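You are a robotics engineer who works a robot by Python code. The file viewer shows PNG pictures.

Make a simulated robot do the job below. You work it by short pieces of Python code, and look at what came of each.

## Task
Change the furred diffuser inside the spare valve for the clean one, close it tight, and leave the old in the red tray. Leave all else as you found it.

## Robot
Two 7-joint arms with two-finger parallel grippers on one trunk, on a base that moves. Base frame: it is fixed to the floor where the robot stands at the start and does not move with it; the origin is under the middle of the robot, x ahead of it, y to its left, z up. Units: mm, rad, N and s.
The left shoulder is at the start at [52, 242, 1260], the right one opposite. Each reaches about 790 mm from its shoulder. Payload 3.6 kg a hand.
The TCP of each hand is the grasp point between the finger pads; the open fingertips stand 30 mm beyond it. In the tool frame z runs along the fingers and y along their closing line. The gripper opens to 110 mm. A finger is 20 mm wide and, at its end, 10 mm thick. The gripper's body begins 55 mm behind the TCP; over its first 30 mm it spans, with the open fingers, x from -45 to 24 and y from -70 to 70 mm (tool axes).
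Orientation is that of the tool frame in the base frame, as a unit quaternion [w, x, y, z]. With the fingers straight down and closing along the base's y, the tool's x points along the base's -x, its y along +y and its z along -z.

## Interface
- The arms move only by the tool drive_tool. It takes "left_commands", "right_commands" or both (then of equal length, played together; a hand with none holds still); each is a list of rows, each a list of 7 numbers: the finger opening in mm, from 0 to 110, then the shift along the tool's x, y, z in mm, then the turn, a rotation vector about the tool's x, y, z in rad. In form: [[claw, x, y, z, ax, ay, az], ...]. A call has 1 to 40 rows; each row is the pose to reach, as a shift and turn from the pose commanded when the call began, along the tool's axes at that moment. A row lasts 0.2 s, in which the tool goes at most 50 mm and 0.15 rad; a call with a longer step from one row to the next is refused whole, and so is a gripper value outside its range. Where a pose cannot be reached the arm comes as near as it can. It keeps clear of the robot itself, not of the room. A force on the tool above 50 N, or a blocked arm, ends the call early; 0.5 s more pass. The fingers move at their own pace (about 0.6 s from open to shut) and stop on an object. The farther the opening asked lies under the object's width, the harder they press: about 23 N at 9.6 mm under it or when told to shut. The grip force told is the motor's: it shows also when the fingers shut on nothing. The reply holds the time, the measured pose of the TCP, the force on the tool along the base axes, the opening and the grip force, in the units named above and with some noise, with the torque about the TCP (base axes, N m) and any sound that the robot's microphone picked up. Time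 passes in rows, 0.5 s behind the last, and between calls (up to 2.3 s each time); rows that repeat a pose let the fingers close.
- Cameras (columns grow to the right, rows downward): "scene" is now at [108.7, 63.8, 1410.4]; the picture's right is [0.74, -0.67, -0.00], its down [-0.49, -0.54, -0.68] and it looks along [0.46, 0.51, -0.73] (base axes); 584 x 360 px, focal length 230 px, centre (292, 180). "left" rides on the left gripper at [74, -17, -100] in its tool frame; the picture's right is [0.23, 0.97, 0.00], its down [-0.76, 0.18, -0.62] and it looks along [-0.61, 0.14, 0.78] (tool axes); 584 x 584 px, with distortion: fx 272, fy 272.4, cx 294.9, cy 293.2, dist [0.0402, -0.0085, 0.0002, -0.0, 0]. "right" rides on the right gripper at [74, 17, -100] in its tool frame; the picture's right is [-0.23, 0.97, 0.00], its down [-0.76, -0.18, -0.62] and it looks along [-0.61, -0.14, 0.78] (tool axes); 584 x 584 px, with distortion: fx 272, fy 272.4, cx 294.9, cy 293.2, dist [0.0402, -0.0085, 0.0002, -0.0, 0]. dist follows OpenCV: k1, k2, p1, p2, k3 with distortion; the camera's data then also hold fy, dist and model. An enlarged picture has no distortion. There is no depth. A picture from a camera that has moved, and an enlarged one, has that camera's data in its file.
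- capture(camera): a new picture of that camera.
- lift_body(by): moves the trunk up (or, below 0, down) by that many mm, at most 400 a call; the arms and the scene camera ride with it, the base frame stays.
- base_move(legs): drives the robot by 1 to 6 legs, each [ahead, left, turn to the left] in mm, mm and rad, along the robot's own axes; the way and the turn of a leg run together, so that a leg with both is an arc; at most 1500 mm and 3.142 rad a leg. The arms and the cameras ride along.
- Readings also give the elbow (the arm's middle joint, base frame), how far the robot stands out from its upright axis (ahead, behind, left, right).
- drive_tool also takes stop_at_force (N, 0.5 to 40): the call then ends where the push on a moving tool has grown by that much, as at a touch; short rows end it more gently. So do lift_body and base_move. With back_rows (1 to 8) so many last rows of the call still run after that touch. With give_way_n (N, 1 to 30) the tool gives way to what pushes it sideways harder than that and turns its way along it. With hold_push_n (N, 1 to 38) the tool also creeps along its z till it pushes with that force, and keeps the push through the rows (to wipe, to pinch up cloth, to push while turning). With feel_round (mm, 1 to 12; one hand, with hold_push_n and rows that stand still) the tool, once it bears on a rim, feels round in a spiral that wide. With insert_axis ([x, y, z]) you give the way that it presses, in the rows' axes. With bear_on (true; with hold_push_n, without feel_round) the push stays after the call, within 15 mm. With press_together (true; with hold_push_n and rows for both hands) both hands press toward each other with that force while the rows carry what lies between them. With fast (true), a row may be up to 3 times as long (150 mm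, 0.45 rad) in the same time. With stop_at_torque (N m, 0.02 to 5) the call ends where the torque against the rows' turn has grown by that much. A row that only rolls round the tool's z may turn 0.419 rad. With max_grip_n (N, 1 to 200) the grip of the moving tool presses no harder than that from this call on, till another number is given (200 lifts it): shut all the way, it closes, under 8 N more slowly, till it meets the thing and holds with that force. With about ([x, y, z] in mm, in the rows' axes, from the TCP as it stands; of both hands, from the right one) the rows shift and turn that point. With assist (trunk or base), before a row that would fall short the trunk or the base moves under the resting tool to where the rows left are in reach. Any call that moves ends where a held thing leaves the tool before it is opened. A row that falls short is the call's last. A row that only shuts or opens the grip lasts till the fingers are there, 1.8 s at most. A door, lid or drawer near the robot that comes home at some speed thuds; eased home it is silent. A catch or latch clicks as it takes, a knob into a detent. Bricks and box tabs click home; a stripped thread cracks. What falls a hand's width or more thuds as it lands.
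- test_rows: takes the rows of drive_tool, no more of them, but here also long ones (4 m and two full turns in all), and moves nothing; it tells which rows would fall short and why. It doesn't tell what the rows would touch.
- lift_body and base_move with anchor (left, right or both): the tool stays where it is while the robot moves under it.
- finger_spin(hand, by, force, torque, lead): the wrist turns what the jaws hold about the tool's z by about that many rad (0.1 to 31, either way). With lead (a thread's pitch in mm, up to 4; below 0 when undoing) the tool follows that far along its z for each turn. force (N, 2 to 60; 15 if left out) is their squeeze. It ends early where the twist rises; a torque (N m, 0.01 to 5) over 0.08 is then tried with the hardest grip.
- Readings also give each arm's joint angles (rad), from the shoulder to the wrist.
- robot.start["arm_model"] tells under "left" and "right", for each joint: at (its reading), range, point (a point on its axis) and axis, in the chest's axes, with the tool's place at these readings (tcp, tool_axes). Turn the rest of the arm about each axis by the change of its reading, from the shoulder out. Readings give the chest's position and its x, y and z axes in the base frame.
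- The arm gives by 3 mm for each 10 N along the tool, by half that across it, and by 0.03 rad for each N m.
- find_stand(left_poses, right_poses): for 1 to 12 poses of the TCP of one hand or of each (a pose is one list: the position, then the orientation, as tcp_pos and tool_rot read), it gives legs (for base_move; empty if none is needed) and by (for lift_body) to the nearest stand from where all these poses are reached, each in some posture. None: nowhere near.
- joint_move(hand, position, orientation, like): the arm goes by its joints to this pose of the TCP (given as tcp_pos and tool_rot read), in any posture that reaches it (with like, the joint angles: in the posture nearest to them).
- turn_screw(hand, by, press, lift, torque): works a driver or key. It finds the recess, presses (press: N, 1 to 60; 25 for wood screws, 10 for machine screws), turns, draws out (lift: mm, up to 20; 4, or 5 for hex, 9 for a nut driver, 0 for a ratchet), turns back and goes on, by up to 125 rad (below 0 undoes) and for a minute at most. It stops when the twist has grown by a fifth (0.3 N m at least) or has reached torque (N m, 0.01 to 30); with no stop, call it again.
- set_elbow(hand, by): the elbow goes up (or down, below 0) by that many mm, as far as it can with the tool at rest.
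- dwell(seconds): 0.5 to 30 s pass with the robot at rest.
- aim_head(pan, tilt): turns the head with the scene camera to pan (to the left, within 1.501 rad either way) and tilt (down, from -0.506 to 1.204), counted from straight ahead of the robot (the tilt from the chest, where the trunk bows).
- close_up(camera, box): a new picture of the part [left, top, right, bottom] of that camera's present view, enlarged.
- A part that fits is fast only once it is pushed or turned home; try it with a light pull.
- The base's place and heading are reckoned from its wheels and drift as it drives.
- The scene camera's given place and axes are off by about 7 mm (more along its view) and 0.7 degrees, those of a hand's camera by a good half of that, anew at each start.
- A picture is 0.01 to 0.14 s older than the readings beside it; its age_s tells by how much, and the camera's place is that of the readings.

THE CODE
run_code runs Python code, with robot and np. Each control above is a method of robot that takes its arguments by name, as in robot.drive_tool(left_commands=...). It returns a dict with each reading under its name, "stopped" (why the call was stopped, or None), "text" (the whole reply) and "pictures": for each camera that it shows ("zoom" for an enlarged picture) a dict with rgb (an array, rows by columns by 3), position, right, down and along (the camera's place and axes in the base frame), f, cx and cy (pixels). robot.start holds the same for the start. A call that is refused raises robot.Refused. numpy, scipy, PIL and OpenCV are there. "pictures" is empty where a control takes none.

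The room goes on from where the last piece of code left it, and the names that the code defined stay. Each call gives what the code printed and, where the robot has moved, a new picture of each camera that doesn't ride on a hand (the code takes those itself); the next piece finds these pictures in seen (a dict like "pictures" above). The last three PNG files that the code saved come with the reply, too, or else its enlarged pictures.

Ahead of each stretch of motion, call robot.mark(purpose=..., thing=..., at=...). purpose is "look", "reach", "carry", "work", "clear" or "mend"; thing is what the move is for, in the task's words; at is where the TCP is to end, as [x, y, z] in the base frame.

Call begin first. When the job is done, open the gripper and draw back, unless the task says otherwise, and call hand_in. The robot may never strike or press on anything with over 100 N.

Request:
begin()

```text
The code runs in /workdir/runs/start0.
clock: 0.0
left_tcp_pos: [387.0, 432.6, 1149.2]
left_tool_rot: [0.0, 0.0, 1.0, 0.001]
left_contact_force: [0.3, -0.9, 0.4]
left_torque: [0.0, 0.03, 0.03]
left_finger_gap: 109.9
left_grip_force: 0.2
left_joint angles: [-0.154, 2.037, 0.18, 1.916, 2.45, -1.602, 0.876]
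left_elbow: [113.3, 516.8, 1397.6]
right_tcp_pos: [343.3, 61.9, 1142.3]
right_tool_rot: [-0.001, 0.0, 1.0, 0.001]
right_contact_force: [0.3, -0.3, 0.5]
right_torque: [0.01, 0.01, 0.02]
right_finger_gap: 109.8
right_grip_force: 0.0
right_joint angles: [1.873, 0.052, -1.541, 1.77, -1.967, 1.908, -2.035]
right_elbow: [356.8, -229.1, 1327.8]
trunk travel left (down, up): [-375.0, 388.0]
robot x, y, heading: [0.1, 1.1, 0.0]
stands out: [446.0, 270.0, 593.0, 301.0]
chest position: [32.8, 1.4, 1261.9]
chest axes: [[0.996, 0.0, -0.0891], [0.0, 1.0, -0.0002], [0.0891, 0.0002, 0.996]]
head pan, tilt: [0.84, 0.82]
at 0 s; pictures: scene
```

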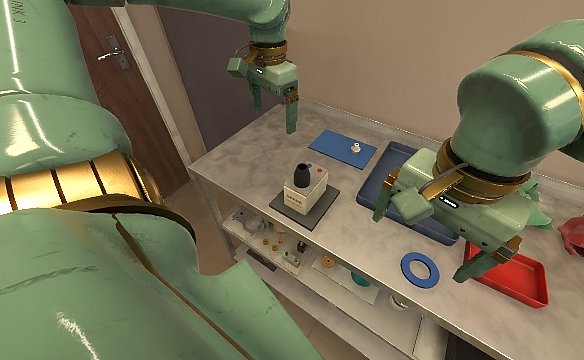

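```python
from PIL import Image
import cv2, json
print(robot.start.keys())
print(robot.start["arm_model"])
def save(p,name): Image.fromarray(np.asarray(p['rgb']).astype(np.uint8)).save(name)
def info(p): return {k:v for k,v in p.items() if k!='rgb'}
r=robot.close_up(camera='scene',box=[255,120,385,240]); z1=r['pictures']['zoom']; save(z1,'a.png'); print(info(z1), z1['rgb'].shape)
r=robot.capture(camera='left'); L0=r['pictures']['left']; save(L0,'b.png'); print(info(L0))
r=robot.capture(camera='right'); R0=r['pictures']['right']; save(R0,'c.png'); print(info(R0))
```

```text
dict_keys(['stopped', 'text', 'clock', 'left_tcp_pos', 'left_tool_rot', 'left_contact_force', 'left_torque', 'left_finger_gap', 'left_grip_force', 'left_joint angles', 'left_elbow', 'right_tcp_pos', 'right_tool_rot', 'right_contact_force', 'right_torque', 'right_finger_gap', 'right_grip_force', 'right_joint angles', 'right_elbow', 'trunk travel left (down, up)', 'robot x, y, heading', 'stands out', 'chest position', 'chest axes', 'head pan, tilt', 'pictures', 'arm_model'])
{'left': {'at': [-0.15446, 2.03697, 0.17907, 1.91637, 2.45027, -1.60308, 0.87616], 'range': [[-1.15192, 2.96706], [-0.40143, 2.56563], [-2.56563, 2.56563], [0.03491, 2.51327], [-2.86234, 2.86234], [-2.86234, 2.86234], [-3.00197, 3.00197]], 'point': [[19.4, 173.4, 0.3], [19.4, 241.4, 0.3], [25.9, 325.0, 41.9], [70.0, 517.8, 139.1], [166.0, 506.7, 138.0], [345.1, 432.6, 109.7], [350.1, 432.7, 54.9]], 'axis': [[0.0, -1.0, -0.0002], [0.9882, 0.0001, -0.1534], [-0.0689, -0.8932, -0.4443], [0.0412, 0.4425, -0.8958], [-0.9145, 0.3779, 0.1446], [-0.7071, -0.5552, 0.4379], [-0.0899, -0.0008, 0.996]], 'slides': [False, False, False, False, False, False, False], 'tcp': [362.2, 432.8, -79.5], 'tool_axes': [[-0.996, -0.0008, -0.0899], [-0.0009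, 1.0, 0.0007], [0.0899, 0.0008, -0.996]]}, 'right': {'at': [1.87239, 0.05184, -1.54095, 1.76994, -1.96716, 1.90695, -2.03436], 'range': [[-1.15192, 2.96706], [-0.40143, 2.56563], [-2.56563, 2.56563], [0.03491, 2.51327], [-2.86234, 2.86234], [-2.86234, 2.86234], [-3.00197, 3.00197]], 'point': [[19.4, -174.0, 0.2], [19.4, -242.0, 0.2], [108.7, -246.8, 28.0], [318.1, -229.0, 94.1], [331.9, -133.6, 101.5], [302.7, 60.0, 98.4], [307.5, 60.0, 43.6]], 'axis': [[0.0, -1.0, -0.0002], [0.2975, 0.0002, -0.9547], [0.9535, -0.0518, 0.297], [-0.2988, -0.0301, 0.9538], [-0.149, 0.9887, -0.0155], [-0.7275, 0.3874, -0.5662], [0.0881, 0.0005, -0.9961]], 'slides': [False, False, False, False, False, False, False], 'tcp': [319.4, 60.1, -90.8], 'tool_axes': [[-0.9961, 0.0, -0.0881], [-0.0001, 1.0, 0.0005], [0.0881, 0.0005, -0.9961]]}}
{'position': array([ 108.7,   63.8, 1410.4]), 'right': array([ 7.443e-01, -6.679e-01, -2.000e-04]), 'down': array([-0.4889, -0.5447, -0.6814]), 'along': array([ 0.455 ,  0.5072, -0.7319]), 'f': 689.3, 'cx': 208.0, 'cy': 180.0, 'age_s': 0.028} (360, 584, 3)
{'position': array([ 311.8,  415.4, 1248.3]), 'right': array([-2.281e-01,  9.737e-01, -9.000e-04]), 'down': array([0.7606, 0.1788, 0.6241]), 'along': array([ 0.6078,  0.1416, -0.7814]), 'f': 272.0, 'cx': 294.9, 'cy': 293.2, 'fy': 272.4, 'dist': array([ 0.0402, -0.0085,  0.0002, -0.    ,  0.    ]), 'model': 'radial', 'age_s': 0.047}
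{'position': array([ 270. ,   78.2, 1241.5]), 'right': array([ 0.2266,  0.974 , -0.0012]), 'down': array([ 0.7629, -0.1768,  0.6218]), 'along': array([ 0.6055, -0.1418, -0.7832]), 'f': 272.0, 'cx': 294.9, 'cy': 293.2, 'fy': 272.4, 'dist': array([ 0.0402, -0.0085,  0.0002, -0.    ,  0.    ]), 'model': 'radial', 'age_s': 0.035}
at 0 s; pictures: a.png, b.png, c.png
```

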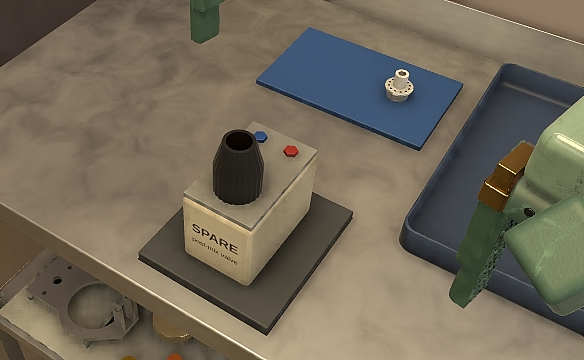

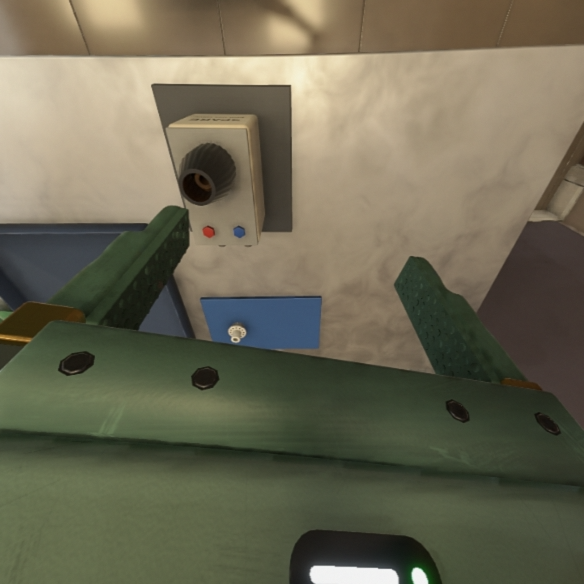

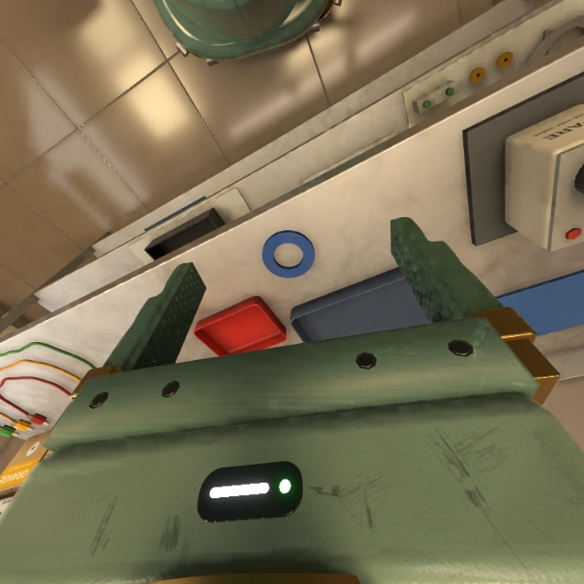

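```python
r=robot.close_up(camera='scene',box=[275,150,335,205]); z2=r['pictures']['zoom']; save(z2,'a.png'); print(info(z2), z2['rgb'].shape)
r=robot.close_up(camera='left',box=[160,125,260,225]); z3=r['pictures']['zoom']; save(z3,'b.png'); print(info(z3), z3['rgb'].shape)
r=robot.close_up(camera='scene',box=[335,133,377,163]); z4=r['pictures']['zoom']; save(z4,'c.png'); print(info(z4), z4['rgb'].shape)
```

```text
{'position': array([ 108.7,   63.8, 1410.4]), 'right': array([ 7.443e-01, -6.679e-01, -2.000e-04]), 'down': array([-0.4889, -0.5447, -0.6814]), 'along': array([ 0.455 ,  0.5072, -0.7319]), 'f': 1503.9, 'cx': 206.9, 'cy': 196.4, 'age_s': 0.028} (360, 584, 3)
{'position': array([ 311.8,  415.4, 1248.3]), 'right': array([-2.281e-01,  9.737e-01, -9.000e-04]), 'down': array([0.7606, 0.1788, 0.6241]), 'along': array([ 0.6078,  0.1416, -0.7814]), 'f': 1604.7, 'cx': 786.9, 'cy': 979.1, 'age_s': 0.047} (584, 584, 3)
{'position': array([ 108.7,   63.8, 1410.4]), 'right': array([ 7.443e-01, -6.679e-01, -2.000e-04]), 'down': array([-0.4889, -0.5447, -0.6814]), 'along': array([ 0.455 ,  0.5072, -0.7319]), 'f': 2757.1, 'cx': -476.0, 'cy': 564.0, 'age_s': 0.028} (360, 584, 3)
at 0 s; pictures: a.png, b.png, c.png
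```

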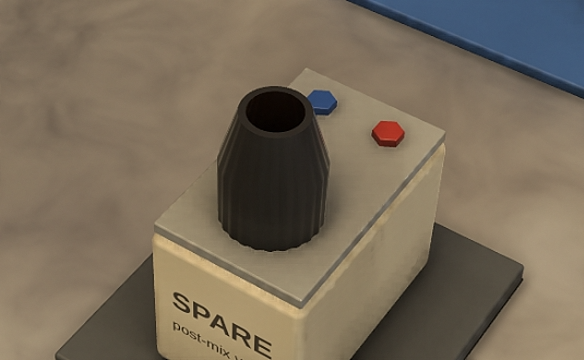

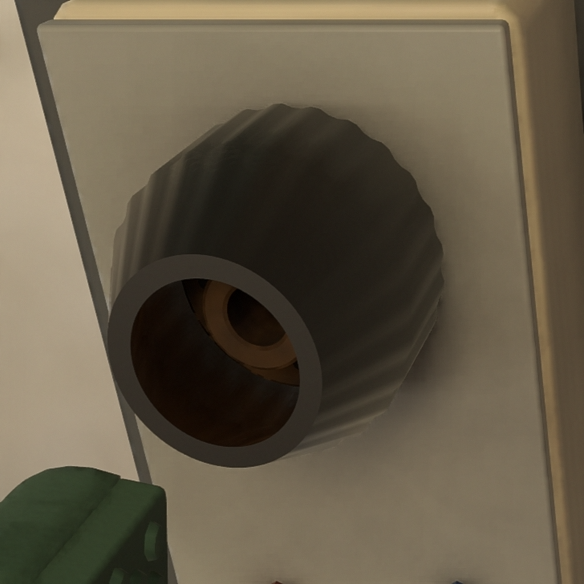

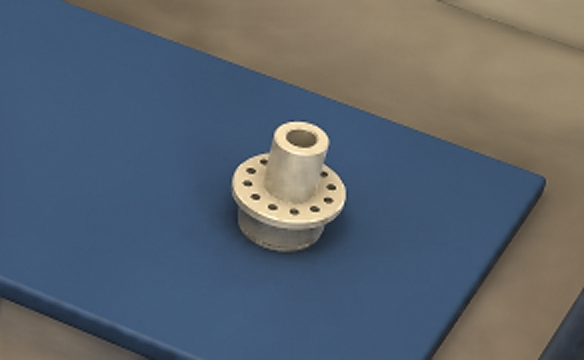

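```python
r=robot.close_up(camera='left',box=[212,307,262,357]); z5=r['pictures']['zoom']; save(z5,'a.png'); print(info(z5))
r=robot.close_up(camera='left',box=[130,70,330,270]); z6=r['pictures']['zoom']; save(z6,'b.png'); print(info(z6))
r=robot.close_up(camera='right',box=[170,200,340,370]); z7=r['pictures']['zoom']; save(z7,'c.png'); print(info(z7))
```

```text
{'position': array([ 311.8,  415.4, 1248.3]), 'right': array([-2.281e-01,  9.737e-01, -9.000e-04]), 'down': array([0.7606, 0.1788, 0.6241]), 'along': array([ 0.6078,  0.1416, -0.7814]), 'f': 3186.7, 'cx': 968.2, 'cy': -160.6, 'age_s': 0.047}
{'position': array([ 311.8,  415.4, 1248.3]), 'right': array([-2.281e-01,  9.737e-01, -9.000e-04]), 'down': array([0.7606, 0.1788, 0.6241]), 'along': array([ 0.6078,  0.1416, -0.7814]), 'f': 803.3, 'cx': 480.4, 'cy': 647.6, 'age_s': 0.047}
{'position': array([ 270. ,   78.2, 1241.5]), 'right': array([ 0.2266,  0.974 , -0.0012]), 'down': array([ 0.7629, -0.1768,  0.6218]), 'along': array([ 0.6055, -0.1418, -0.7832]), 'f': 939.9, 'cx': 428.1, 'cy': 319.9, 'age_s': 0.035}
at 0 s; pictures: a.png, b.png, c.png
```

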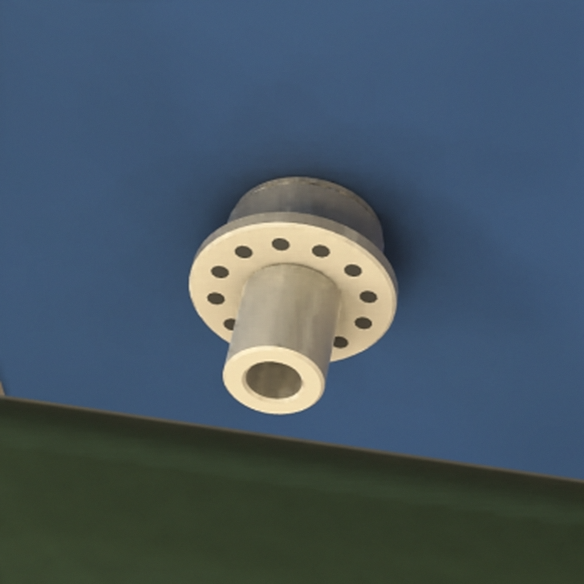

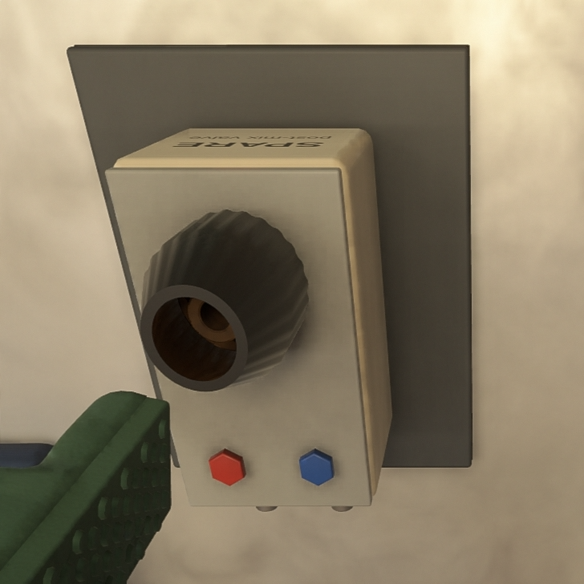

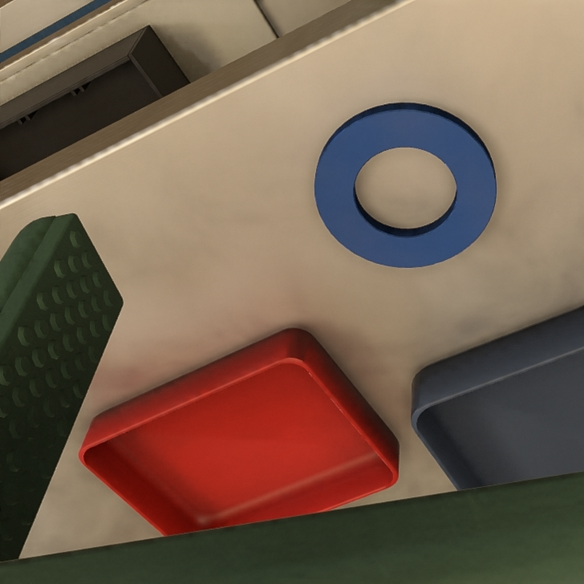

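```python
from scipy.spatial.transform import Rotation as Rot
np.set_printoptions(precision=2,suppress=True)
def ray(p,u,v):
    if 'dist' in p:
        K=np.array([[p['f'],0,p['cx']],[0,p['fy'],p['cy']],[0,0,1]])
        x,y=cv2.undistortPoints(np.array([[[u,v]]],float),K,np.array(p['dist']))[0,0]
    else:
        x=(u-p['cx'])/p['f']; y=(v-p['cy'])/p['f']
    d=p['along']+x*p['right']+y*p['down']
    return np.array(p['position']),d/np.linalg.norm(d)
def tri(*obs):
    A=np.zeros((3,3));b=np.zeros(3);rs=[]
    for p,u,v in obs:
        o,d=ray(p,u,v);M=np.eye(3)-np.outer(d,d);A+=M;b+=M@o;rs.append((o,M))
    X=np.linalg.solve(A,b)
    return X,[round(float(np.linalg.norm(M@(X-o))),1) for o,M in rs]
def onz(p,u,v,z):
    o,d=ray(p,u,v);return o+d*(z-o[2])/d[2]
def proj(p,X):
    X=np.atleast_2d(X)-p['position']
    c=np.stack([X@p['right'],X@p['down'],X@p['along']],1)
    if 'dist' in p:
        K=np.array([[p['f'],0,p['cx']],[0,p['fy'],p['cy']],[0,0,1]])
        return cv2.projectPoints(c,np.zeros(3),np.zeros(3),K,np.array(p['dist']))[0][:,0]
    return np.stack([p['f']*c[:,0]/c[:,2]+p['cx'],p['f']*c[:,1]/c[:,2]+p['cy']],1)
S0=robot.start['pictures']['scene']
print('nozzle top',tri((z2,275.5,109.5),(z3,215,361)))
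print('red hex',tri((z2,388,131),(z6,226,468)))
print('blue hex',tri((z2,321,99),(z6,316,468)))
print('red hex 3',tri((z2,388,131),(z6,226,468),(R0,574,234)), tri((z6,226,468),(R0,574,234)))
print('diff top',tri((z4,301,137),(z5,274,380)))
print('diff flange',tri((z4,290,187),(z5,293,293)))
print('top front right corner',tri((z2,301,303),(z6,107,170)))
print('top front left corner',tri((z2,155,225),(z6,339,170)))
print('top back left corner',tri((z2,307,68),(z6,370,505)))
print('top back right corner',tri((z2,445,132),(z6,187,505)))
print('pad FL',tri((z1,138,254),(z6,469,46)))
print('pad FR',tri((z1,266,329),(z6,68,48)),tri((z1,266,329),(z6,68,48),(R0,467,130)))
print('pad BR',tri((z1,353,211),(z6,174,467)),tri((z1,353,211),(z6,174,467),(R0,477,246)))
print('ring',tri((S0,420,269),(z7,405,188)))
print('mat FL',tri((z1,256,81),(L0,321,297)),'mat FR',tri((z1,419,146),(L0,201,298)))
r=robot.close_up(camera='scene',box=[380,220,584,346]); z8=r['pictures']['zoom']; save(z8,'a.png')
r=robot.close_up(camera='right',box=[444,100,584,260]); z9=r['pictures']['zoom']; save(z9,'b.png')
```

```text
nozzle top (array([ 402.28,  352.91, 1016.43]), [0.6, 0.6])
red hex (array([470.02, 351.24, 962.29]), [0.2, 0.2])
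blue hex (array([463.04, 384.89, 961.33]), [0.2, 0.2])
red hex 3 (array([475.55, 350.54, 956.31]), [4.4, 2.0, 4.6]) (array([477.59, 348.71, 953.88]), [2.4, 2.4])
diff top (array([717.3 , 394.65, 897.82]), [1.7, 1.7])
diff flange (array([718.2 , 394.53, 878.12]), [1.5, 1.5])
top front right corner (array([377.91, 310.53, 959.54]), [0.6, 0.6])
top front left corner (array([362.59, 380.37, 957.47]), [1.5, 1.5])
top back left corner (array([477.29, 407.51, 955.66]), [0.1, 0.1])
top back right corner (array([490.56, 336.25, 959.87]), [0.9, 0.9])
pad FL (array([326.46, 412.34, 869.  ]), [2.4, 2.4])
pad FR (array([359.55, 267.38, 873.75]), [0.6, 0.6]) (array([363.25, 265.37, 867.93]), [3.9, 3.5, 5.6])
pad BR (array([525.23, 305.32, 872.19]), [0.3, 0.3]) (array([530.08, 304.01, 866.94]), [3.8, 1.4, 4.0])
ring (array([472.45,  21.68, 880.71]), [2.4, 2.4])
mat FL (array([615.25, 536.45, 854.47]), [0.5, 0.5]) mat FR (array([659.92, 320.94, 865.46]), [0.3, 0.3])
at 0 s; pictures: a.png, b.png
```

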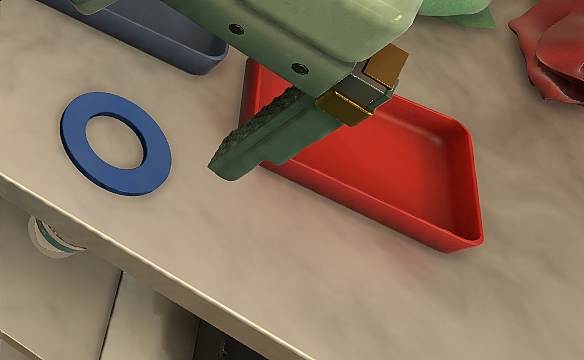

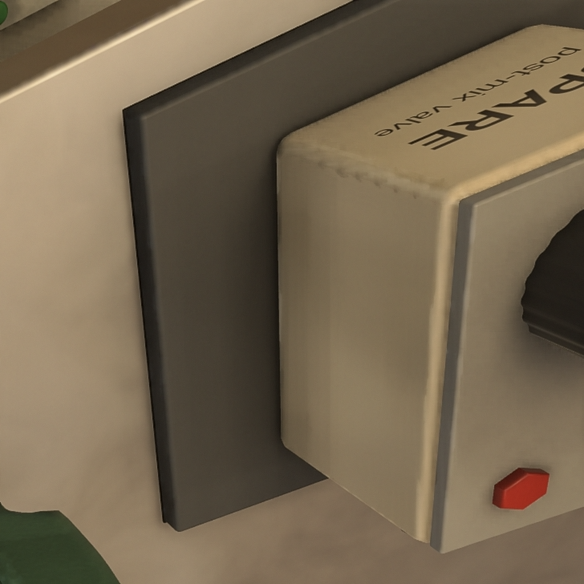

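```python
print('tray rim corners',tri((z8,482,242),(z7,80,455)), 'FL',onz(z7,296,357,895),'BL',onz(z7,398,481,895),'FR',onz(z7,80,455,895))
print('tray from scene',[onz(z8,u,v,897) for u,v in [(482,242),(468,124),(248,60)]])
print('tray foot',tri((z8,447,252),(z7,92,421)))
print('bench edge',[onz(L0,u,v,860) for u,v in [(5,56),(290,55),(575,46)]],[onz(R0,u,v,860) for u,v in [(40,290),(250,211),(580,54)]])
print('nozzle top dia',onz(z3,108,345,1015),onz(z3,322,375,1015),onz(z3,195,254,1015),onz(z3,240,467,1015))
print('nozzle base',[onz(z3,u,v,957) for u,v in [(283,103),(365,120),(420,190),(443,260),(215,127)]])
print('diff: top',onz(z5,223,376,896),onz(z5,326,385,896),'flange',onz(z5,189,287,877),onz(z5,398,300,877))
print('base of robot',[onz(R0,u,v,50) for u,v in [(180,47),(250,58),(315,30)]],[onz(R0,u,v,250) for u,v in [(180,47),(250,58),(315,30)]])
def quat(R):
    q=Rot.from_matrix(R).as_quat(); return [q[3],q[0],q[1],q[2]]
def Rq(q): return Rot.from_quat([q[1],q[2],q[3],q[0]]).as_matrix()
D=np.diag([-1.,1,-1])
def Rz(a): return Rot.from_rotvec([0,0,a]).as_matrix()
def pose(p,yaw): return [float(x) for x in list(p)+quat(Rz(yaw)@D)]
for nm,l,r_ in [('A',[pose([402,353,995],0),pose([402,353,995],1.2),pose([402,353,1080],1.2)],[pose([402,353,990],.8),pose([402,353,1060],.8),pose([717,395,910],.8),pose([570,-130,910],0)]),
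   ('B',[pose([402,353,990],0),pose([402,353,1060],0),pose([717,395,910],0),pose([570,-130,910],-.5)],[pose([402,353,995],0),pose([402,353,995],1.2),pose([402,353,1080],1.2)]),
   ('C',[pose([402,353,990],0),pose([402,353,1060],0),pose([717,395,910],0),pose([570,-130,910],-.5)],None)]:
    kw=dict(left_poses=l)
    if r_: kw['right_poses']=r_
    print(nm,robot.find_stand(**kw)['text'])
```

```text
tray rim corners (array([ 585.7 , -185.78,  894.89]), [0.1, 0.1]) FL [545.82 -52.3  895.  ] BL [643.35 -25.91 895.  ] FR [ 585.45 -185.63  895.  ]
tray from scene [array([ 583.89, -184.79,  897.  ]), array([ 681.07, -157.09,  897.  ]), array([609.29, -17.44, 897.  ])]
tray foot (array([ 574.61, -178.24,  879.8 ]), [1.4, 1.4])
bench edge [array([373.26, 116.48, 860.  ]), array([300.71, 407.08, 860.  ]), array([230.1 , 692.83, 860.  ])] [array([ 458.5 , -418.68,  860.  ]), array([403.38, -19.65, 860.  ]), array([325.69, 365.61, 860.  ])]
nozzle top dia [ 403.46  337.98 1015.  ] [ 400.78  367.69 1015.  ] [ 388.23  349.93 1015.  ] [ 417.19  356.54 1015.  ]
nozzle base [array([380.39, 347.43, 957.  ]), array([379.86, 360.52, 957.  ]), array([388.35, 370.17, 957.  ]), array([398.53, 374.98, 957.  ]), array([386.48, 336.75, 957.  ])]
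diff: top [723.04 386.23 896.  ] [721.37 402.86 896.  ] flange [724.26 377.19 877.  ] [719.38 411.76 877.  ]
base of robot [array([ 129.11, -268.09,   50.  ]), array([202.56, -58.27,  50.  ]), array([187.24, 160.35,  50.  ])] [array([ 152.76, -209.97,  250.  ]), array([213.88, -35.36, 250.  ]), array([201.13, 146.56, 250.  ])]
A legs: [[0.0, 225.0, 0.0], [0.0, 0.0, 0.524]]
by: -300.0
B legs: None
by: None
C legs: [[75.0, 0.0, 0.0], [0.0, 0.0, -0.524]]
by: -200.0
at 0 s; pictures: scene
```

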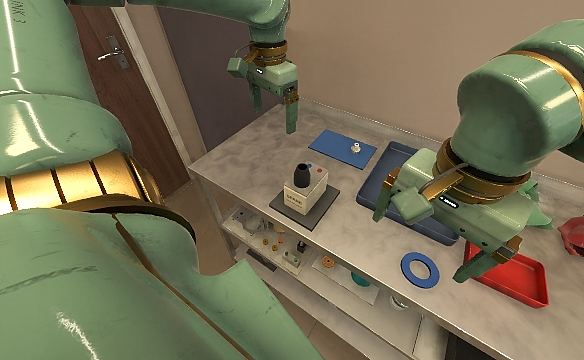

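```python
from scipy.optimize import least_squares
AM=robot.start['arm_model']
def fk(h,q,full=False):
    m=AM[h];R=np.eye(3);t=np.zeros(3);pts=[]
    for i in range(7):
        a=np.array(m['axis'][i]);a=a/np.linalg.norm(a);p=np.array(m['point'][i])
        pts.append(R@p+t)
        Ri=Rot.from_rotvec(a*(q[i]-m['at'][i])).as_matrix()
        t=t+R@(p-Ri@p);R=R@Ri
    P=R@np.array(m['tcp'])+t;T=R@np.array(m['tool_axes']).T
    return (P,T,pts) if full else (P,T)
print('wall foot',[onz(S0,u,v,0) for u,v in [(165,197),(188,180),(200,183)]])
print('bench left corners',[onz(S0,u,v,860) for u,v in [(188,166),(290,100)]], onz(L0,480,315,860))
for x in [560,590,620,650,680,710,740,770,800,830]:
    print(x,robot.find_stand(right_poses=[pose([x,-242,905],0)])['text'].replace('\n',' '))
```

```text
wall foot [array([ 122.21, 1571.25,    0.  ]), array([ 336.42, 1623.87,    0.  ]), array([ 395.53, 1525.17,    0.  ])]
bench left corners [array([226.66, 735.68, 860.  ]), array([797.11, 845.58, 860.  ])] [584.6  843.21 860.  ]
560 legs: [] by: -100.0
590 legs: [] by: -200.0
620 legs: [[75.0, 0.0, 0.0]] by: -100.0
650 legs: [[75.0, 0.0, 0.0]] by: -200.0
680 legs: [[75.0, 0.0, 0.0]] by: -200.0
710 legs: [[150.0, -75.0, 0.0]] by: -200.0
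740 legs: [[150.0, -75.0, 0.0]] by: -200.0
770 legs: [[150.0, -75.0, 0.0], [0.0, 0.0, 0.262]] by: -100.0
800 legs: [[150.0, -75.0, 0.0], [0.0, 0.0, 0.262]] by: -200.0
830 legs: [[150.0, -75.0, 0.0], [0.0, 0.0, 0.524]] by: -200.0
at 0 s; pictures: scene
```

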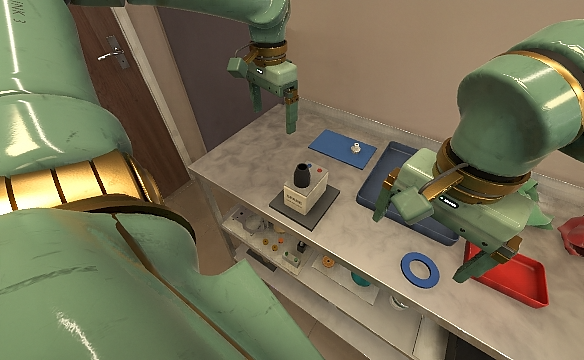

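```python
st=robot.start
def rel(P0,R0_,P,R,claw):
    return [float(claw)]+[float(x) for x in R0_.T@(np.array(P)-P0)]+[float(x) for x in Rot.from_matrix(R0_.T@R).as_rotvec()]
Pr=np.array(st['right_tcp_pos']);Rr=Rq(st['right_tool_rot'])
for x in [560,590,620,680,740]:
    print(x,robot.test_rows(right_commands=[rel(Pr,Rr,[x,-242,905],D,110)])['text'])
for ys in [(0.8,0.8,0),(1.2,0.8,0.3),(0.3,0.3,0),(1.6,1.2,0.5)]:
  for ly in [(0,1.2),(-0.8,0.6),(-1.4,0)]:
    l=[pose([402,353,995],ly[0]),pose([402,353,995],ly[1]),pose([402,353,1080],ly[1])]
    r_=[pose([402,353,990],ys[0]),pose([402,353,1060],ys[0]),pose([722,395,905],ys[1]),pose([722,395,980],ys[1]),pose([605,-90,915],ys[2])]
    print(ys,ly,robot.find_stand(left_poses=l,right_poses=r_)['text'].replace('\n',' '))
```

```text
560 every row is in reach
590 every row is in reach
620 right hand would fall short: row 1 (row 1: joint 7 at its end (1 is at the shoulder); short by 34.0 mm and 0.0 rad; another posture of the arm reaches the last pose; with assist the robot looks for a place from which the rows are in reach)
680 right hand would fall short: row 1 (row 1: joint 7 at its end (1 is at the shoulder); short by 104.0 mm and 0.017 rad; the last pose is in reach with the trunk moved by -200.0 mm; with assist the robot looks for a place from which the rows are in reach)
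740 right hand would fall short: row 1 (row 1: joint 7 at its end (1 is at the shoulder); short by 177.0 mm and 0.0 rad; the last pose is in reach with the trunk moved by -250.0 mm; with assist the robot looks for a place from which the rows are in reach)
(0.8, 0.8, 0) (0, 1.2) legs: [[75.0, 0.0, 0.0], [0.0, 0.0, 1.047]] by: -300.0
(0.8, 0.8, 0) (-0.8, 0.6) legs: [[75.0, 75.0, 0.0], [0.0, 0.0, 1.047]] by: -300.0
(0.8, 0.8, 0) (-1.4, 0) legs: [[75.0, 75.0, 0.0], [0.0, 0.0, 1.047]] by: -300.0
(1.2, 0.8, 0.3) (0, 1.2) legs: [[75.0, 0.0, 0.0], [0.0, 0.0, 1.047]] by: -300.0
(1.2, 0.8, 0.3) (-0.8, 0.6) legs: [[75.0, 75.0, 0.0], [0.0, 0.0, 1.047]] by: -300.0
(1.2, 0.8, 0.3) (-1.4, 0) legs: [[75.0, 75.0, 0.0], [0.0, 0.0, 1.047]] by: -300.0
(0.3, 0.3, 0) (0, 1.2) legs: [[75.0, 0.0, 0.0], [0.0, 0.0, 1.047]] by: -300.0
(0.3, 0.3, 0) (-0.8, 0.6) legs: [[75.0, 75.0, 0.0], [0.0, 0.0, 1.047]] by: -300.0
(0.3, 0.3, 0) (-1.4, 0) legs: [[75.0, 75.0, 0.0], [0.0, 0.0, 1.047]] by: -300.0
(1.6, 1.2, 0.5) (0, 1.2) legs: None by: None
(1.6, 1.2, 0.5) (-0.8, 0.6) legs: [[75.0, 75.0, 0.0], [0.0, 0.0, 1.047]] by: -300.0
(1.6, 1.2, 0.5) (-1.4, 0) legs: [[75.0, 75.0, 0.0], [0.0, 0.0, 1.047]] by: -300.0
at 0 s; pictures: scene
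```

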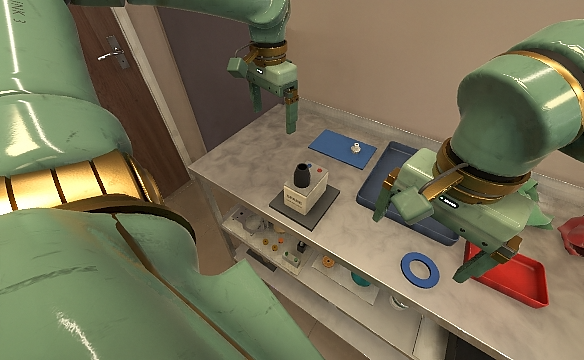

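```python
import re
Pl=np.array(st['left_tcp_pos']);Rl=Rq(st['left_tool_rot'])
for z in [905,1100,700]:
  out=[]
  for x in range(600,860,15):
    t=robot.test_rows(left_commands=[rel(Pl,Rl,[x,242,z],D,110)])['text']
    m=re.search(r'trunk moved by (-?[\d.]+)',t)
    out.append((x,m.group(1) if m else ('ok' if 'every' in t else ('post' if 'another posture' in t else 'no'))))
  print(z,out)
```

```text
905 [(600, 'post'), (615, 'post'), (630, 'post'), (645, '-150.0'), (660, '-150.0'), (675, '-200.0'), (690, '-250.0'), (705, '-150.0'), (720, '-200.0'), (735, '-250.0'), (750, '-300.0'), (765, '-300.0'), (780, '-300.0'), (795, '-300.0'), (810, '-150.0'), (825, '-150.0'), (840, '-150.0'), (855, '-150.0')]
1100 [(600, 'post'), (615, 'post'), (630, 'post'), (645, 'post'), (660, '-50.0'), (675, '-150.0'), (690, 'no'), (705, 'no'), (720, '-150.0'), (735, 'no'), (750, 'no'), (765, 'no'), (780, 'no'), (795, 'no'), (810, 'no'), (825, '-150.0'), (840, 'no'), (855, 'no')]
700 [(600, '-150.0'), (615, '-150.0'), (630, '-200.0'), (645, '-200.0'), (660, '-250.0'), (675, '-250.0'), (690, '-250.0'), (705, '-300.0'), (720, '-300.0'), (735, '-350.0'), (750, '-350.0'), (765, '-300.0'), (780, '-350.0'), (795, '-350.0'), (810, '-300.0'), (825, '-300.0'), (840, '-300.0'), (855, '-300.0')]
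at 0 s; pictures: scene
```

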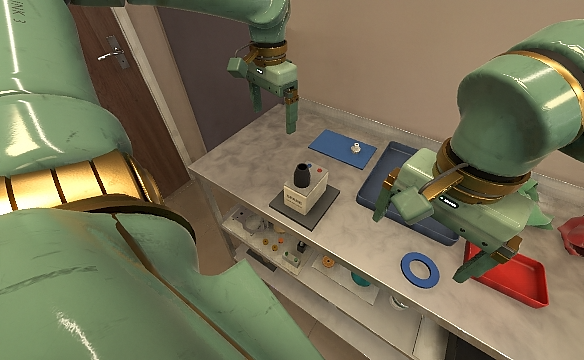

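```python
for x in [660,690,705,795,810,855,900,950]:
    print(x,robot.test_rows(left_commands=[rel(Pl,Rl,[x,242,905],D,110)])['text'])
print(robot.test_rows(left_commands=[rel(Pl,Rl,[722,395,905],D,110)])['text'])
print(robot.test_rows(left_commands=[rel(Pl,Rl,[605,-90,915],Rz(-.5)@D,110)])['text'])
print(robot.test_rows(right_commands=[rel(Pr,Rr,[402,353,995],Rz(.8)@D,110)])['text'])
print(robot.test_rows(right_commands=[rel(Pr,Rr,[722,395,905],Rz(.8)@D,110)])['text'])
```

```text
660 left hand would fall short: row 1 (row 1: joint 1, 2 at its end (1 is at the shoulder); short by 156.0 mm and 0.0 rad; the last pose is in reach with the trunk moved by -150.0 mm; with assist the robot looks for a place from which the rows are in reach)
690 left hand would fall short: row 1 (row 1: joint 1, 2 at its end (1 is at the shoulder); short by 180.0 mm and 0.0 rad; the last pose is in reach with the trunk moved by -250.0 mm; with assist the robot looks for a place from which the rows are in reach)
705 left hand would fall short: row 1 (row 1: joint 1, 2 at its end (1 is at the shoulder); short by 192.0 mm and 0.0 rad; the last pose is in reach with the trunk moved by -150.0 mm; with assist the robot looks for a place from which the rows are in reach)
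795 left hand would fall short: row 1 (row 1: joint 1, 2 at its end (1 is at the shoulder); short by 269.0 mm and 0.0 rad; no clear posture reaches the last pose from here; it does with the base 100.0 mm ahead and 0.0 to the left and the trunk moved by -300.0; with assist the robot looks for a place from which the rows are in reach)
810 left hand would fall short: row 1 (row 1: joint 1, 2 at its end (1 is at the shoulder); short by 282.0 mm and 0.0 rad; no clear posture reaches the last pose from here; it does with the base 200.0 mm ahead and 0.0 to the left and the trunk moved by -150.0; with assist the robot looks for a place from which the rows are in reach)
855 left hand would fall short: row 1 (row 1: joint 1, 2 at its end (1 is at the shoulder); short by 321.0 mm and 0.0 rad; no clear posture reaches the last pose from here; it does with the base 200.0 mm ahead and 0.0 to the left and the trunk moved by -150.0; with assist the robot looks for a place from which the rows are in reach)
900 left hand would fall short: row 1 (row 1: joint 1, 2 at its end (1 is at the shoulder); short by 362.0 mm and 0.0 rad; no clear posture reaches the last pose from here; it does with the base 200.0 mm ahead and 0.0 to the left and the trunk moved by -300.0; with assist the robot looks for a place from which the rows are in reach)
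950 left hand would fall short: row 1 (row 1: joint 1, 2 at its end (1 is at the shoulder); short by 408.0 mm and 0.0 rad; no clear posture reaches the last pose from here; it does with the base 300.0 mm ahead and 0.0 to the left and the trunk moved by -150.0; with assist the robot looks for a place from which the rows are in reach)
left hand would fall short: row 1 (row 1: joint 1, 2 at its end (1 is at the shoulder); short by 180.0 mm and 0.0 rad; the last pose is in reach with the trunk moved by -300.0 mm; with assist the robot looks for a place from which the rows are in reach)
left hand would fall short: row 1 (row 1: joint 1, 2 at its end (1 is at the shoulder); short by 323.0 mm and 0.262 rad; the last pose is in reach with the trunk moved by -300.0 mm; with assist the robot looks for a place from which the rows are in reach)
right hand would fall short: row 1 (row 1: joint 2 at its end (1 is at the shoulder); short by 177.0 mm and 0.436 rad; no clear posture reaches the last pose from here; it does with the base 0.0 mm ahead and 200.0 to the left; with assist the robot looks for a place from which the rows are in reach)
right hand would fall short: row 1 (row 1: joint 2 at its end (1 is at the shoulder); short by 381.0 mm and 0.559 rad; no clear posture reaches the last pose from here; it does with the base 318.0 mm ahead and 318.0 to the left; with assist the robot looks for a place from which the rows are in reach)
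at 0 s; pictures: scene
```

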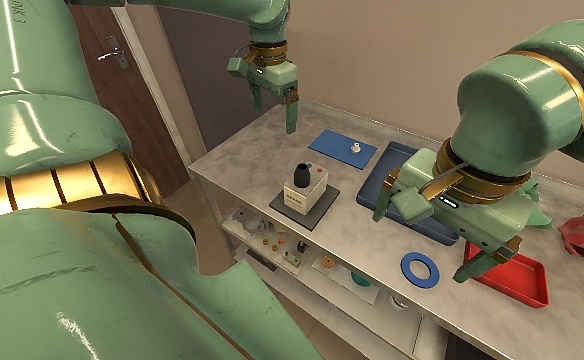

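```python
r=robot.close_up(camera='right',box=[130,0,400,270]); z10=r['pictures']['zoom']; save(z10,'a.png')
r=robot.close_up(camera='scene',box=[190,190,470,360]); z11=r['pictures']['zoom']; save(z11,'b.png')
```

```text
at 0 s; pictures: a.png, b.png
```

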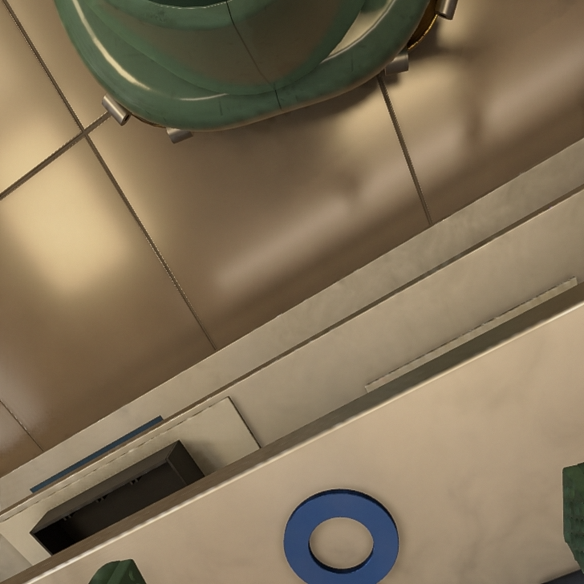

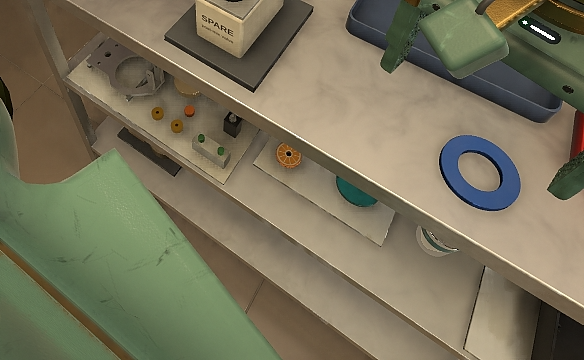

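```python
nrm=np.array([0.97,0.243,0])
for z in [100,150,200,250,300]:
    print(z,[round(onz(z10,u,v,z)@nrm) for u,v in [(42,451),(215,350),(431,224)]],[round(onz(z11,u,v,z)@nrm) for u,v in [(266,278),(372,358),(180,211)]])
for z in [450,500,550]:
    print(z,[round(onz(z10,u,v,z)@nrm) for u,v in [(230,384),(580,190)]],[round(onz(z11,u,v,z)@nrm) for u,v in [(450,352),(300,245)]])
print('wheel',[onz(z10,u,v,70) for u,v in [(104,100),(125,125),(172,143),(408,70),(452,18)]])
print('body',[onz(z10,u,v,150) for u,v in [(80,55),(140,117),(210,130),(290,113),(360,85),(420,30)]])
def chest(base,hd,dz=0):
    Rc=Rz(hd)@np.array(st['chest axes']).T
    return np.array([base[0],base[1],0])+Rz(hd)@np.array([32.8,0,1261.9+dz]),Rc
def ik(h,P,R,q0,C):
    pc,Rc=C;Pc=Rc.T@(np.array(P)-pc);Rl_=Rc.T@R
    lo,hi=np.array(AM[h]['range']).T
    def f(q):
        p,T=fk(h,q)
        return np.r_[p-Pc,200*Rot.from_matrix(T@Rl_.T).as_rotvec(),1.0*(q-q0)]
    s=least_squares(f,np.clip(q0,lo+.051,hi-.051),bounds=(lo+.05,hi-.05))
    return s.x,np.linalg.norm(s.fun[:6]),Rc@fk(h,s.x,True)[2][3]+pc
def follow(h,q,steps,n=8):
    # steps: (P,yaw,base,hd)
    for a,b in zip(steps[:-1],steps[1:]):
        worst=0
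        for t in np.linspace(0,1,n+1)[1:]:
            v=[np.array(x)*(1-t)+np.array(y)*t for x,y in zip(a,b)]
            q,e,el=ik(h,v[0],Rz(v[1])@D,q,chest(v[2],v[3]));worst=max(worst,e)
        print(h,b[:2],q,round(worst,1),el.round())
    return q
B=(20,375);H=0.6
follow('left',np.array(st['left_joint angles']),[(Pl,0,(0,0),0),(Pl,0,B,H),((402,353,1070),-.5,B,H),((402,353,995),-.5,B,H),((402,353,995),1.2,B,H),((402,353,1080),1.2,B,H),((330,600,1080),1.2,B,H)])
follow('right',np.array(st['right_joint angles']),[(Pr,0,(0,0),0),((480,20,1120),0.8,(0,0),0),((480,20,1120),0.8,B,H),((402,353,1060),1.4,B,H),((402,353,990),1.4,B,H),((402,353,1060),1.4,B,H),((605,-90,915),0.4,B,H),((722,395,980),1.0,B,H),((722,395,905),1.0,B,H),((402,353,1060),1.4,B,H)])
```

```text
100 [407, 410, 413] [412, 409, 419]
150 [401, 404, 407] [401, 398, 408]
200 [396, 398, 401] [390, 387, 396]
250 [390, 393, 395] [379, 376, 385]
300 [385, 387, 390] [368, 365, 374]
450 [412, 417] [409, 415]
500 [404, 409] [394, 399]
550 [396, 400] [379, 384]
wheel [array([ 124.25, -270.89,   70.  ]), array([ 157.27, -253.69,   70.  ]), array([ 192.92, -193.37,   70.  ]), array([194.06, 172.32,  70.  ]), array([155.75, 240.95,  70.  ])]
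body [array([  85.93, -256.49,  150.  ]), array([ 161.86, -206.69,  150.  ]), array([ 197.1 , -116.74,  150.  ]), array([205.26,  -1.54, 150.  ]), array([199.19,  99.7 , 150.  ]), array([165.08, 187.76, 150.  ])]
left (array([ 387. ,  432.6, 1149.2]), 0) [-1.1   2.52  1.42  2.28  2.04 -0.97  1.3 ] 206.0 [  45.  878. 1356.]
left ((402, 353, 1070), -0.5) [-1.1   2.52  1.26  2.37  1.81 -0.72  0.83] 279.2 [  45.  879. 1352.]
left ((402, 353, 995), -0.5) [-1.1   2.52  1.11  2.39  1.65 -0.63  0.83] 299.7 [  45.  880. 1348.]
left ((402, 353, 995), 1.2) [-1.1   2.52  1.11  2.39  1.65 -0.63  2.53] 299.7 [  45.  880. 1348.]
left ((402, 353, 1080), 1.2) [-1.1   2.52  1.28  2.37  1.83 -0.73  2.53] 296.3 [  45.  879. 1353.]
left ((330, 600, 1080), 1.2) [-1.1   2.52  1.22  2.18  2.06 -1.2   2.42] 251.4 [  45.  879. 1351.]
right ((480, 20, 1120), 0.8) [ 2.11  0.08 -2.01  1.53 -1.57  1.39 -2.95] 31.0 [ 339. -242. 1386.]
right ((480, 20, 1120), 0.8) [ 0.32  2.52 -1.07  2.42 -1.86  0.6  -2.95] 146.9 [ 280.   13. 1495.]
right ((402, 353, 1060), 1.4) [-0.52  2.51  0.39  2.46 -1.57  0.88 -2.91] 68.6 [ 439.  156. 1456.]
right ((402, 353, 990), 1.4) [-0.8   2.52  0.39  2.43 -1.95  0.82 -2.6 ] 2.9 [ 478.  185. 1403.]
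right ((402, 353, 1060), 1.4) [-0.56  2.44  0.45  2.46 -1.64  0.97 -2.91] 3.2 [ 448.  142. 1441.]
right ((605, -90, 915), 0.4) [-0.21  1.93 -0.9   1.61 -1.57  0.4  -2.95] 61.8 [ 405.  -18. 1340.]
right ((722, 395, 980), 1.0) [-1.1   2.52  0.52  1.44 -1.6   0.84 -2.95] 67.8 [ 504.  206. 1334.]
right ((722, 395, 905), 1.0) [-1.1   2.52  0.36  1.5  -1.47  0.58 -2.95] 80.1 [ 505.  202. 1331.]
right ((402, 353, 1060), 1.4) [-0.52  2.52  0.38  2.46 -1.57  0.87 -2.91] 55.0 [ 438.  157. 1458.]
at 0 s; pictures: none, as the robot has not moved
```

```python
B=(58,215);H=0.65
def chest(base,hd,dz=0):
    Rc=Rz(hd)@Rot.from_rotvec([0,0.089-dz*0.0004,0]).as_matrix()
    return np.array([base[0],base[1],0])+Rz(hd)@np.array([32.8-dz*0.13,0,1261.9+dz]),Rc
rng=np.random.default_rng(0)
def allik(h,P,R,C,n=40):
    lo,hi=np.array(AM[h]['range']).T;out={}
    for i in range(n):
        q=rng.uniform(lo,hi)
        for k in range(2): q,e,el=ik(h,P,R,q,C)
        if e<1:
            key=(q[1]>1.57,q[2]>0,q[5]>0,q[4]>0,int((el[2]-C[0][2])//100))
            m=min((q-lo).min(),(hi-q).min())
            if key not in out or m>out[key][0]: out[key]=(m,q,el)
    for k in sorted(out): print('  ',round(out[k][0],2),out[k][1],out[k][2].round())
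print('left pre');allik('left',(402,353,1160),Rz(0)@D,chest(B,H))
print('left grasp');allik('left',(402,353,995),Rz(0)@D,chest(B,H,-100))
def follow(h,q,steps,n=8):
    for a,b in zip(steps[:-1],steps[1:]):
        worst=0
        for t in np.linspace(0,1,n+1)[1:]:
            v=[np.array(x)*(1-t)+np.array(y)*t for x,y in zip(a,b)]
            q,e,el=ik(h,v[0],Rz(v[1])@D,q,chest(B,H,v[2]));worst=max(worst,e)
        print(h,b,q,round(worst,1),el.round())
    return q
P0=np.r_[B,0]+Rz(H)@Pr
follow('right',np.array(st['right_joint angles']),[(P0,H,0),((560,110,1160),-.6,0),((560,110,1060),-.6,-100),((402,353,1060),-.3,-100),((402,353,990),-.3,-100),((402,353,1060),-.3,-100),((605,-90,915),-1.,-100),((722,395,980),-.3,-100),((722,395,905),-.3,-100),((402,353,1060),-.3,-100)])
```

```text
left pre
   0.08 [ 1.5  -0.17 -1.12  1.57  2.62 -2.79  2.24] [ 241.  558. 1224.]
   0.33 [ 1.88 -0.07 -1.5   1.57  2.44 -1.98  1.66] [ 224.  581. 1329.]
   0.33 [ 2.04 -0.07 -1.67  1.57  2.49 -1.75  1.49] [ 214.  572. 1373.]
   0.28 [ 2.22 -0.11 -1.84  1.57 -1.44  1.53 -2.72] [ 201.  551. 1416.]
left grasp
   0.32 [ 1.65 -0.08 -1.44  1.66  2.25 -2.11  1.8 ] [ 242.  591. 1147.]
   0.33 [ 1.73 -0.07 -1.52  1.66  2.25 -1.98  1.73] [ 241.  593. 1169.]
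   0.18 [ 2.36 -0.22 -2.09  1.66  2.61 -1.14  1.13] [ 216.  520. 1331.]
   0.23 [ 2.25 -0.17 -1.99  1.66 -1.35  1.27 -2.58] [ 222.  544. 1308.]
right ((560, 110, 1160), -0.6, 0) [ 1.98  1.48 -1.59  2.17 -2.19  2.26 -1.99] 0.0 [ 476. -158. 1278.]
right ((560, 110, 1060), -0.6, -100) [ 2.01  1.51 -1.56  2.22 -2.19  2.29 -1.99] 0.0 [ 480. -158. 1174.]
right ((402, 353, 1060), -0.3, -100) [ 1.86  0.56 -1.43  2.15 -2.03  2.08 -1.29] 0.0 [ 561.  115. 1209.]
right ((402, 353, 990), -0.3, -100) [ 1.72  0.57 -1.52  2.19 -2.17  1.97 -1.22] 0.0 [ 565.  114. 1167.]
right ((402, 353, 1060), -0.3, -100) [ 1.86  0.56 -1.43  2.15 -2.03  2.08 -1.29] 0.0 [ 561.  115. 1209.]
right ((605, -90, 915), -1.0, -100) [ 1.66  1.98 -1.72  1.96 -2.13  1.66 -2.01] 0.0 [ 360. -234. 1159.]
right ((722, 395, 980), -0.3, -100) [ 1.76  0.42 -1.68  0.83 -2.07  1.87 -2.39] 0.0 [ 554.  160. 1175.]
right ((722, 395, 905), -0.3, -100) [ 1.62  0.41 -1.66  0.79 -2.07  1.73 -2.34] 0.0 [ 551.  164. 1133.]
right ((402, 353, 1060), -0.3, -100) [ 1.85  0.56 -1.41  2.15 -2.05  2.1  -1.3 ] 0.0 [ 561.  116. 1206.]
at 0 s; pictures: none, as the robot has not moved
```

```python
def upd(r):
    global st
    st=r;return r
def brief(r):
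    for k in ['stopped','clock','left_tcp_pos','left_tool_rot','left_contact_force','left_torque','left_finger_gap','left_grip_force','left_joint angles','right_tcp_pos','right_tool_rot','right_contact_force','right_torque','right_finger_gap','right_grip_force','right_joint angles']:
        if k in r: print(k,r[k])
robot.mark(purpose='reach',thing='spare valve',at=[402,353,1160])
r=upd(robot.base_move(legs=[[125.5*.7,187.6*.7,.65*.7]]))
x,y,h=r['robot x, y, heading'];print(r['stopped'],x,y,h)
if not r['stopped']:
    th=H-h;d=Rz(-h-th/2)@np.array([B[0]-x,B[1]-y,0])
    r=upd(robot.base_move(legs=[[float(d[0]),float(d[1]),float(th)]]))
    print(r['stopped'])
r=upd(robot.aim_head(pan=-0.55,tilt=0.85));print(r['text'])
R1=robot.capture(camera='right')['pictures']['right'];save(R1,'a.png')
```

```text
None 57.0 149.2 0.464
None
clock: 6.0
left_tcp_pos: [98.1, 793.0, 1150.4]
left_tool_rot: [-0.001, -0.321, 0.947, -0.001]
left_contact_force: [0.1, -0.6, 0.5]
left_torque: [-0.02, 0.01, 0.01]
left_finger_gap: 109.9
left_grip_force: 0.1
left_joint angles: [-0.155, 2.039, 0.18, 1.916, 2.452, -1.604, 0.876]
left_elbow: [-167.6, 697.2, 1393.0]
right_tcp_pos: [290.0, 469.9, 1141.8]
right_tool_rot: [-0.001, -0.321, 0.947, -0.001]
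right_contact_force: [0.3, 0.9, 0.4]
right_torque: [-0.01, 0.01, 0.03]
right_finger_gap: 109.8
right_grip_force: 0.0
right_joint angles: [1.873, 0.052, -1.541, 1.77, -1.967, 1.908, -2.035]
right_elbow: [476.9, 248.5, 1326.9]
trunk travel left (down, up): [-375.0, 388.0]
robot x, y, heading: [57.4, 213.2, 0.66]
stands out: [446.0, 282.0, 593.0, 301.0]
chest position: [80.9, 234.2, 1262.0]
chest axes: [[0.7904, 0.606, -0.0891], [-0.6085, 0.7936, -0.0002], [0.0706, 0.0544, 0.996]]
head pan, tilt: [-0.552, 0.85]
at 6 s; pictures: scene, a.png
```

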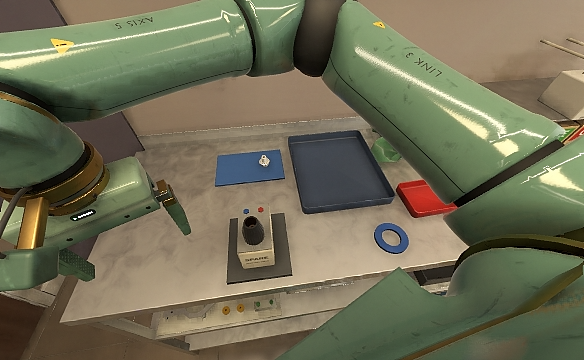

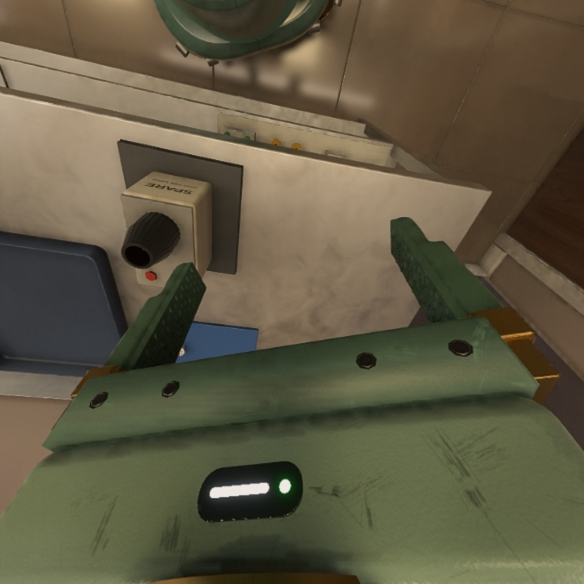

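```python
S1=seen['scene']
def zoom(cam,box,name=None):
    p=robot.close_up(camera=cam,box=[int(round(b)) for b in box])['pictures']['zoom']
    if name: save(p,name)
    return p
def cap(cam,name=None):
    r=robot.capture(camera=cam);p=r['pictures'][cam]
    if name: save(p,name)
    return p
s1v=zoom('scene',[205,200,305,262],'a.png')
r1v=zoom('right',[105,185,215,295],'b.png')
s1d=zoom('scene',[235,142,293,178],'c.png')
s1t=zoom('scene',[370,170,483,240])
L1=cap('left')
print(robot.capture(camera='left').keys())
```

```text
dict_keys(['stopped', 'text', 'taken', 'pictures'])
at 6 s; pictures: a.png, b.png, c.png
```

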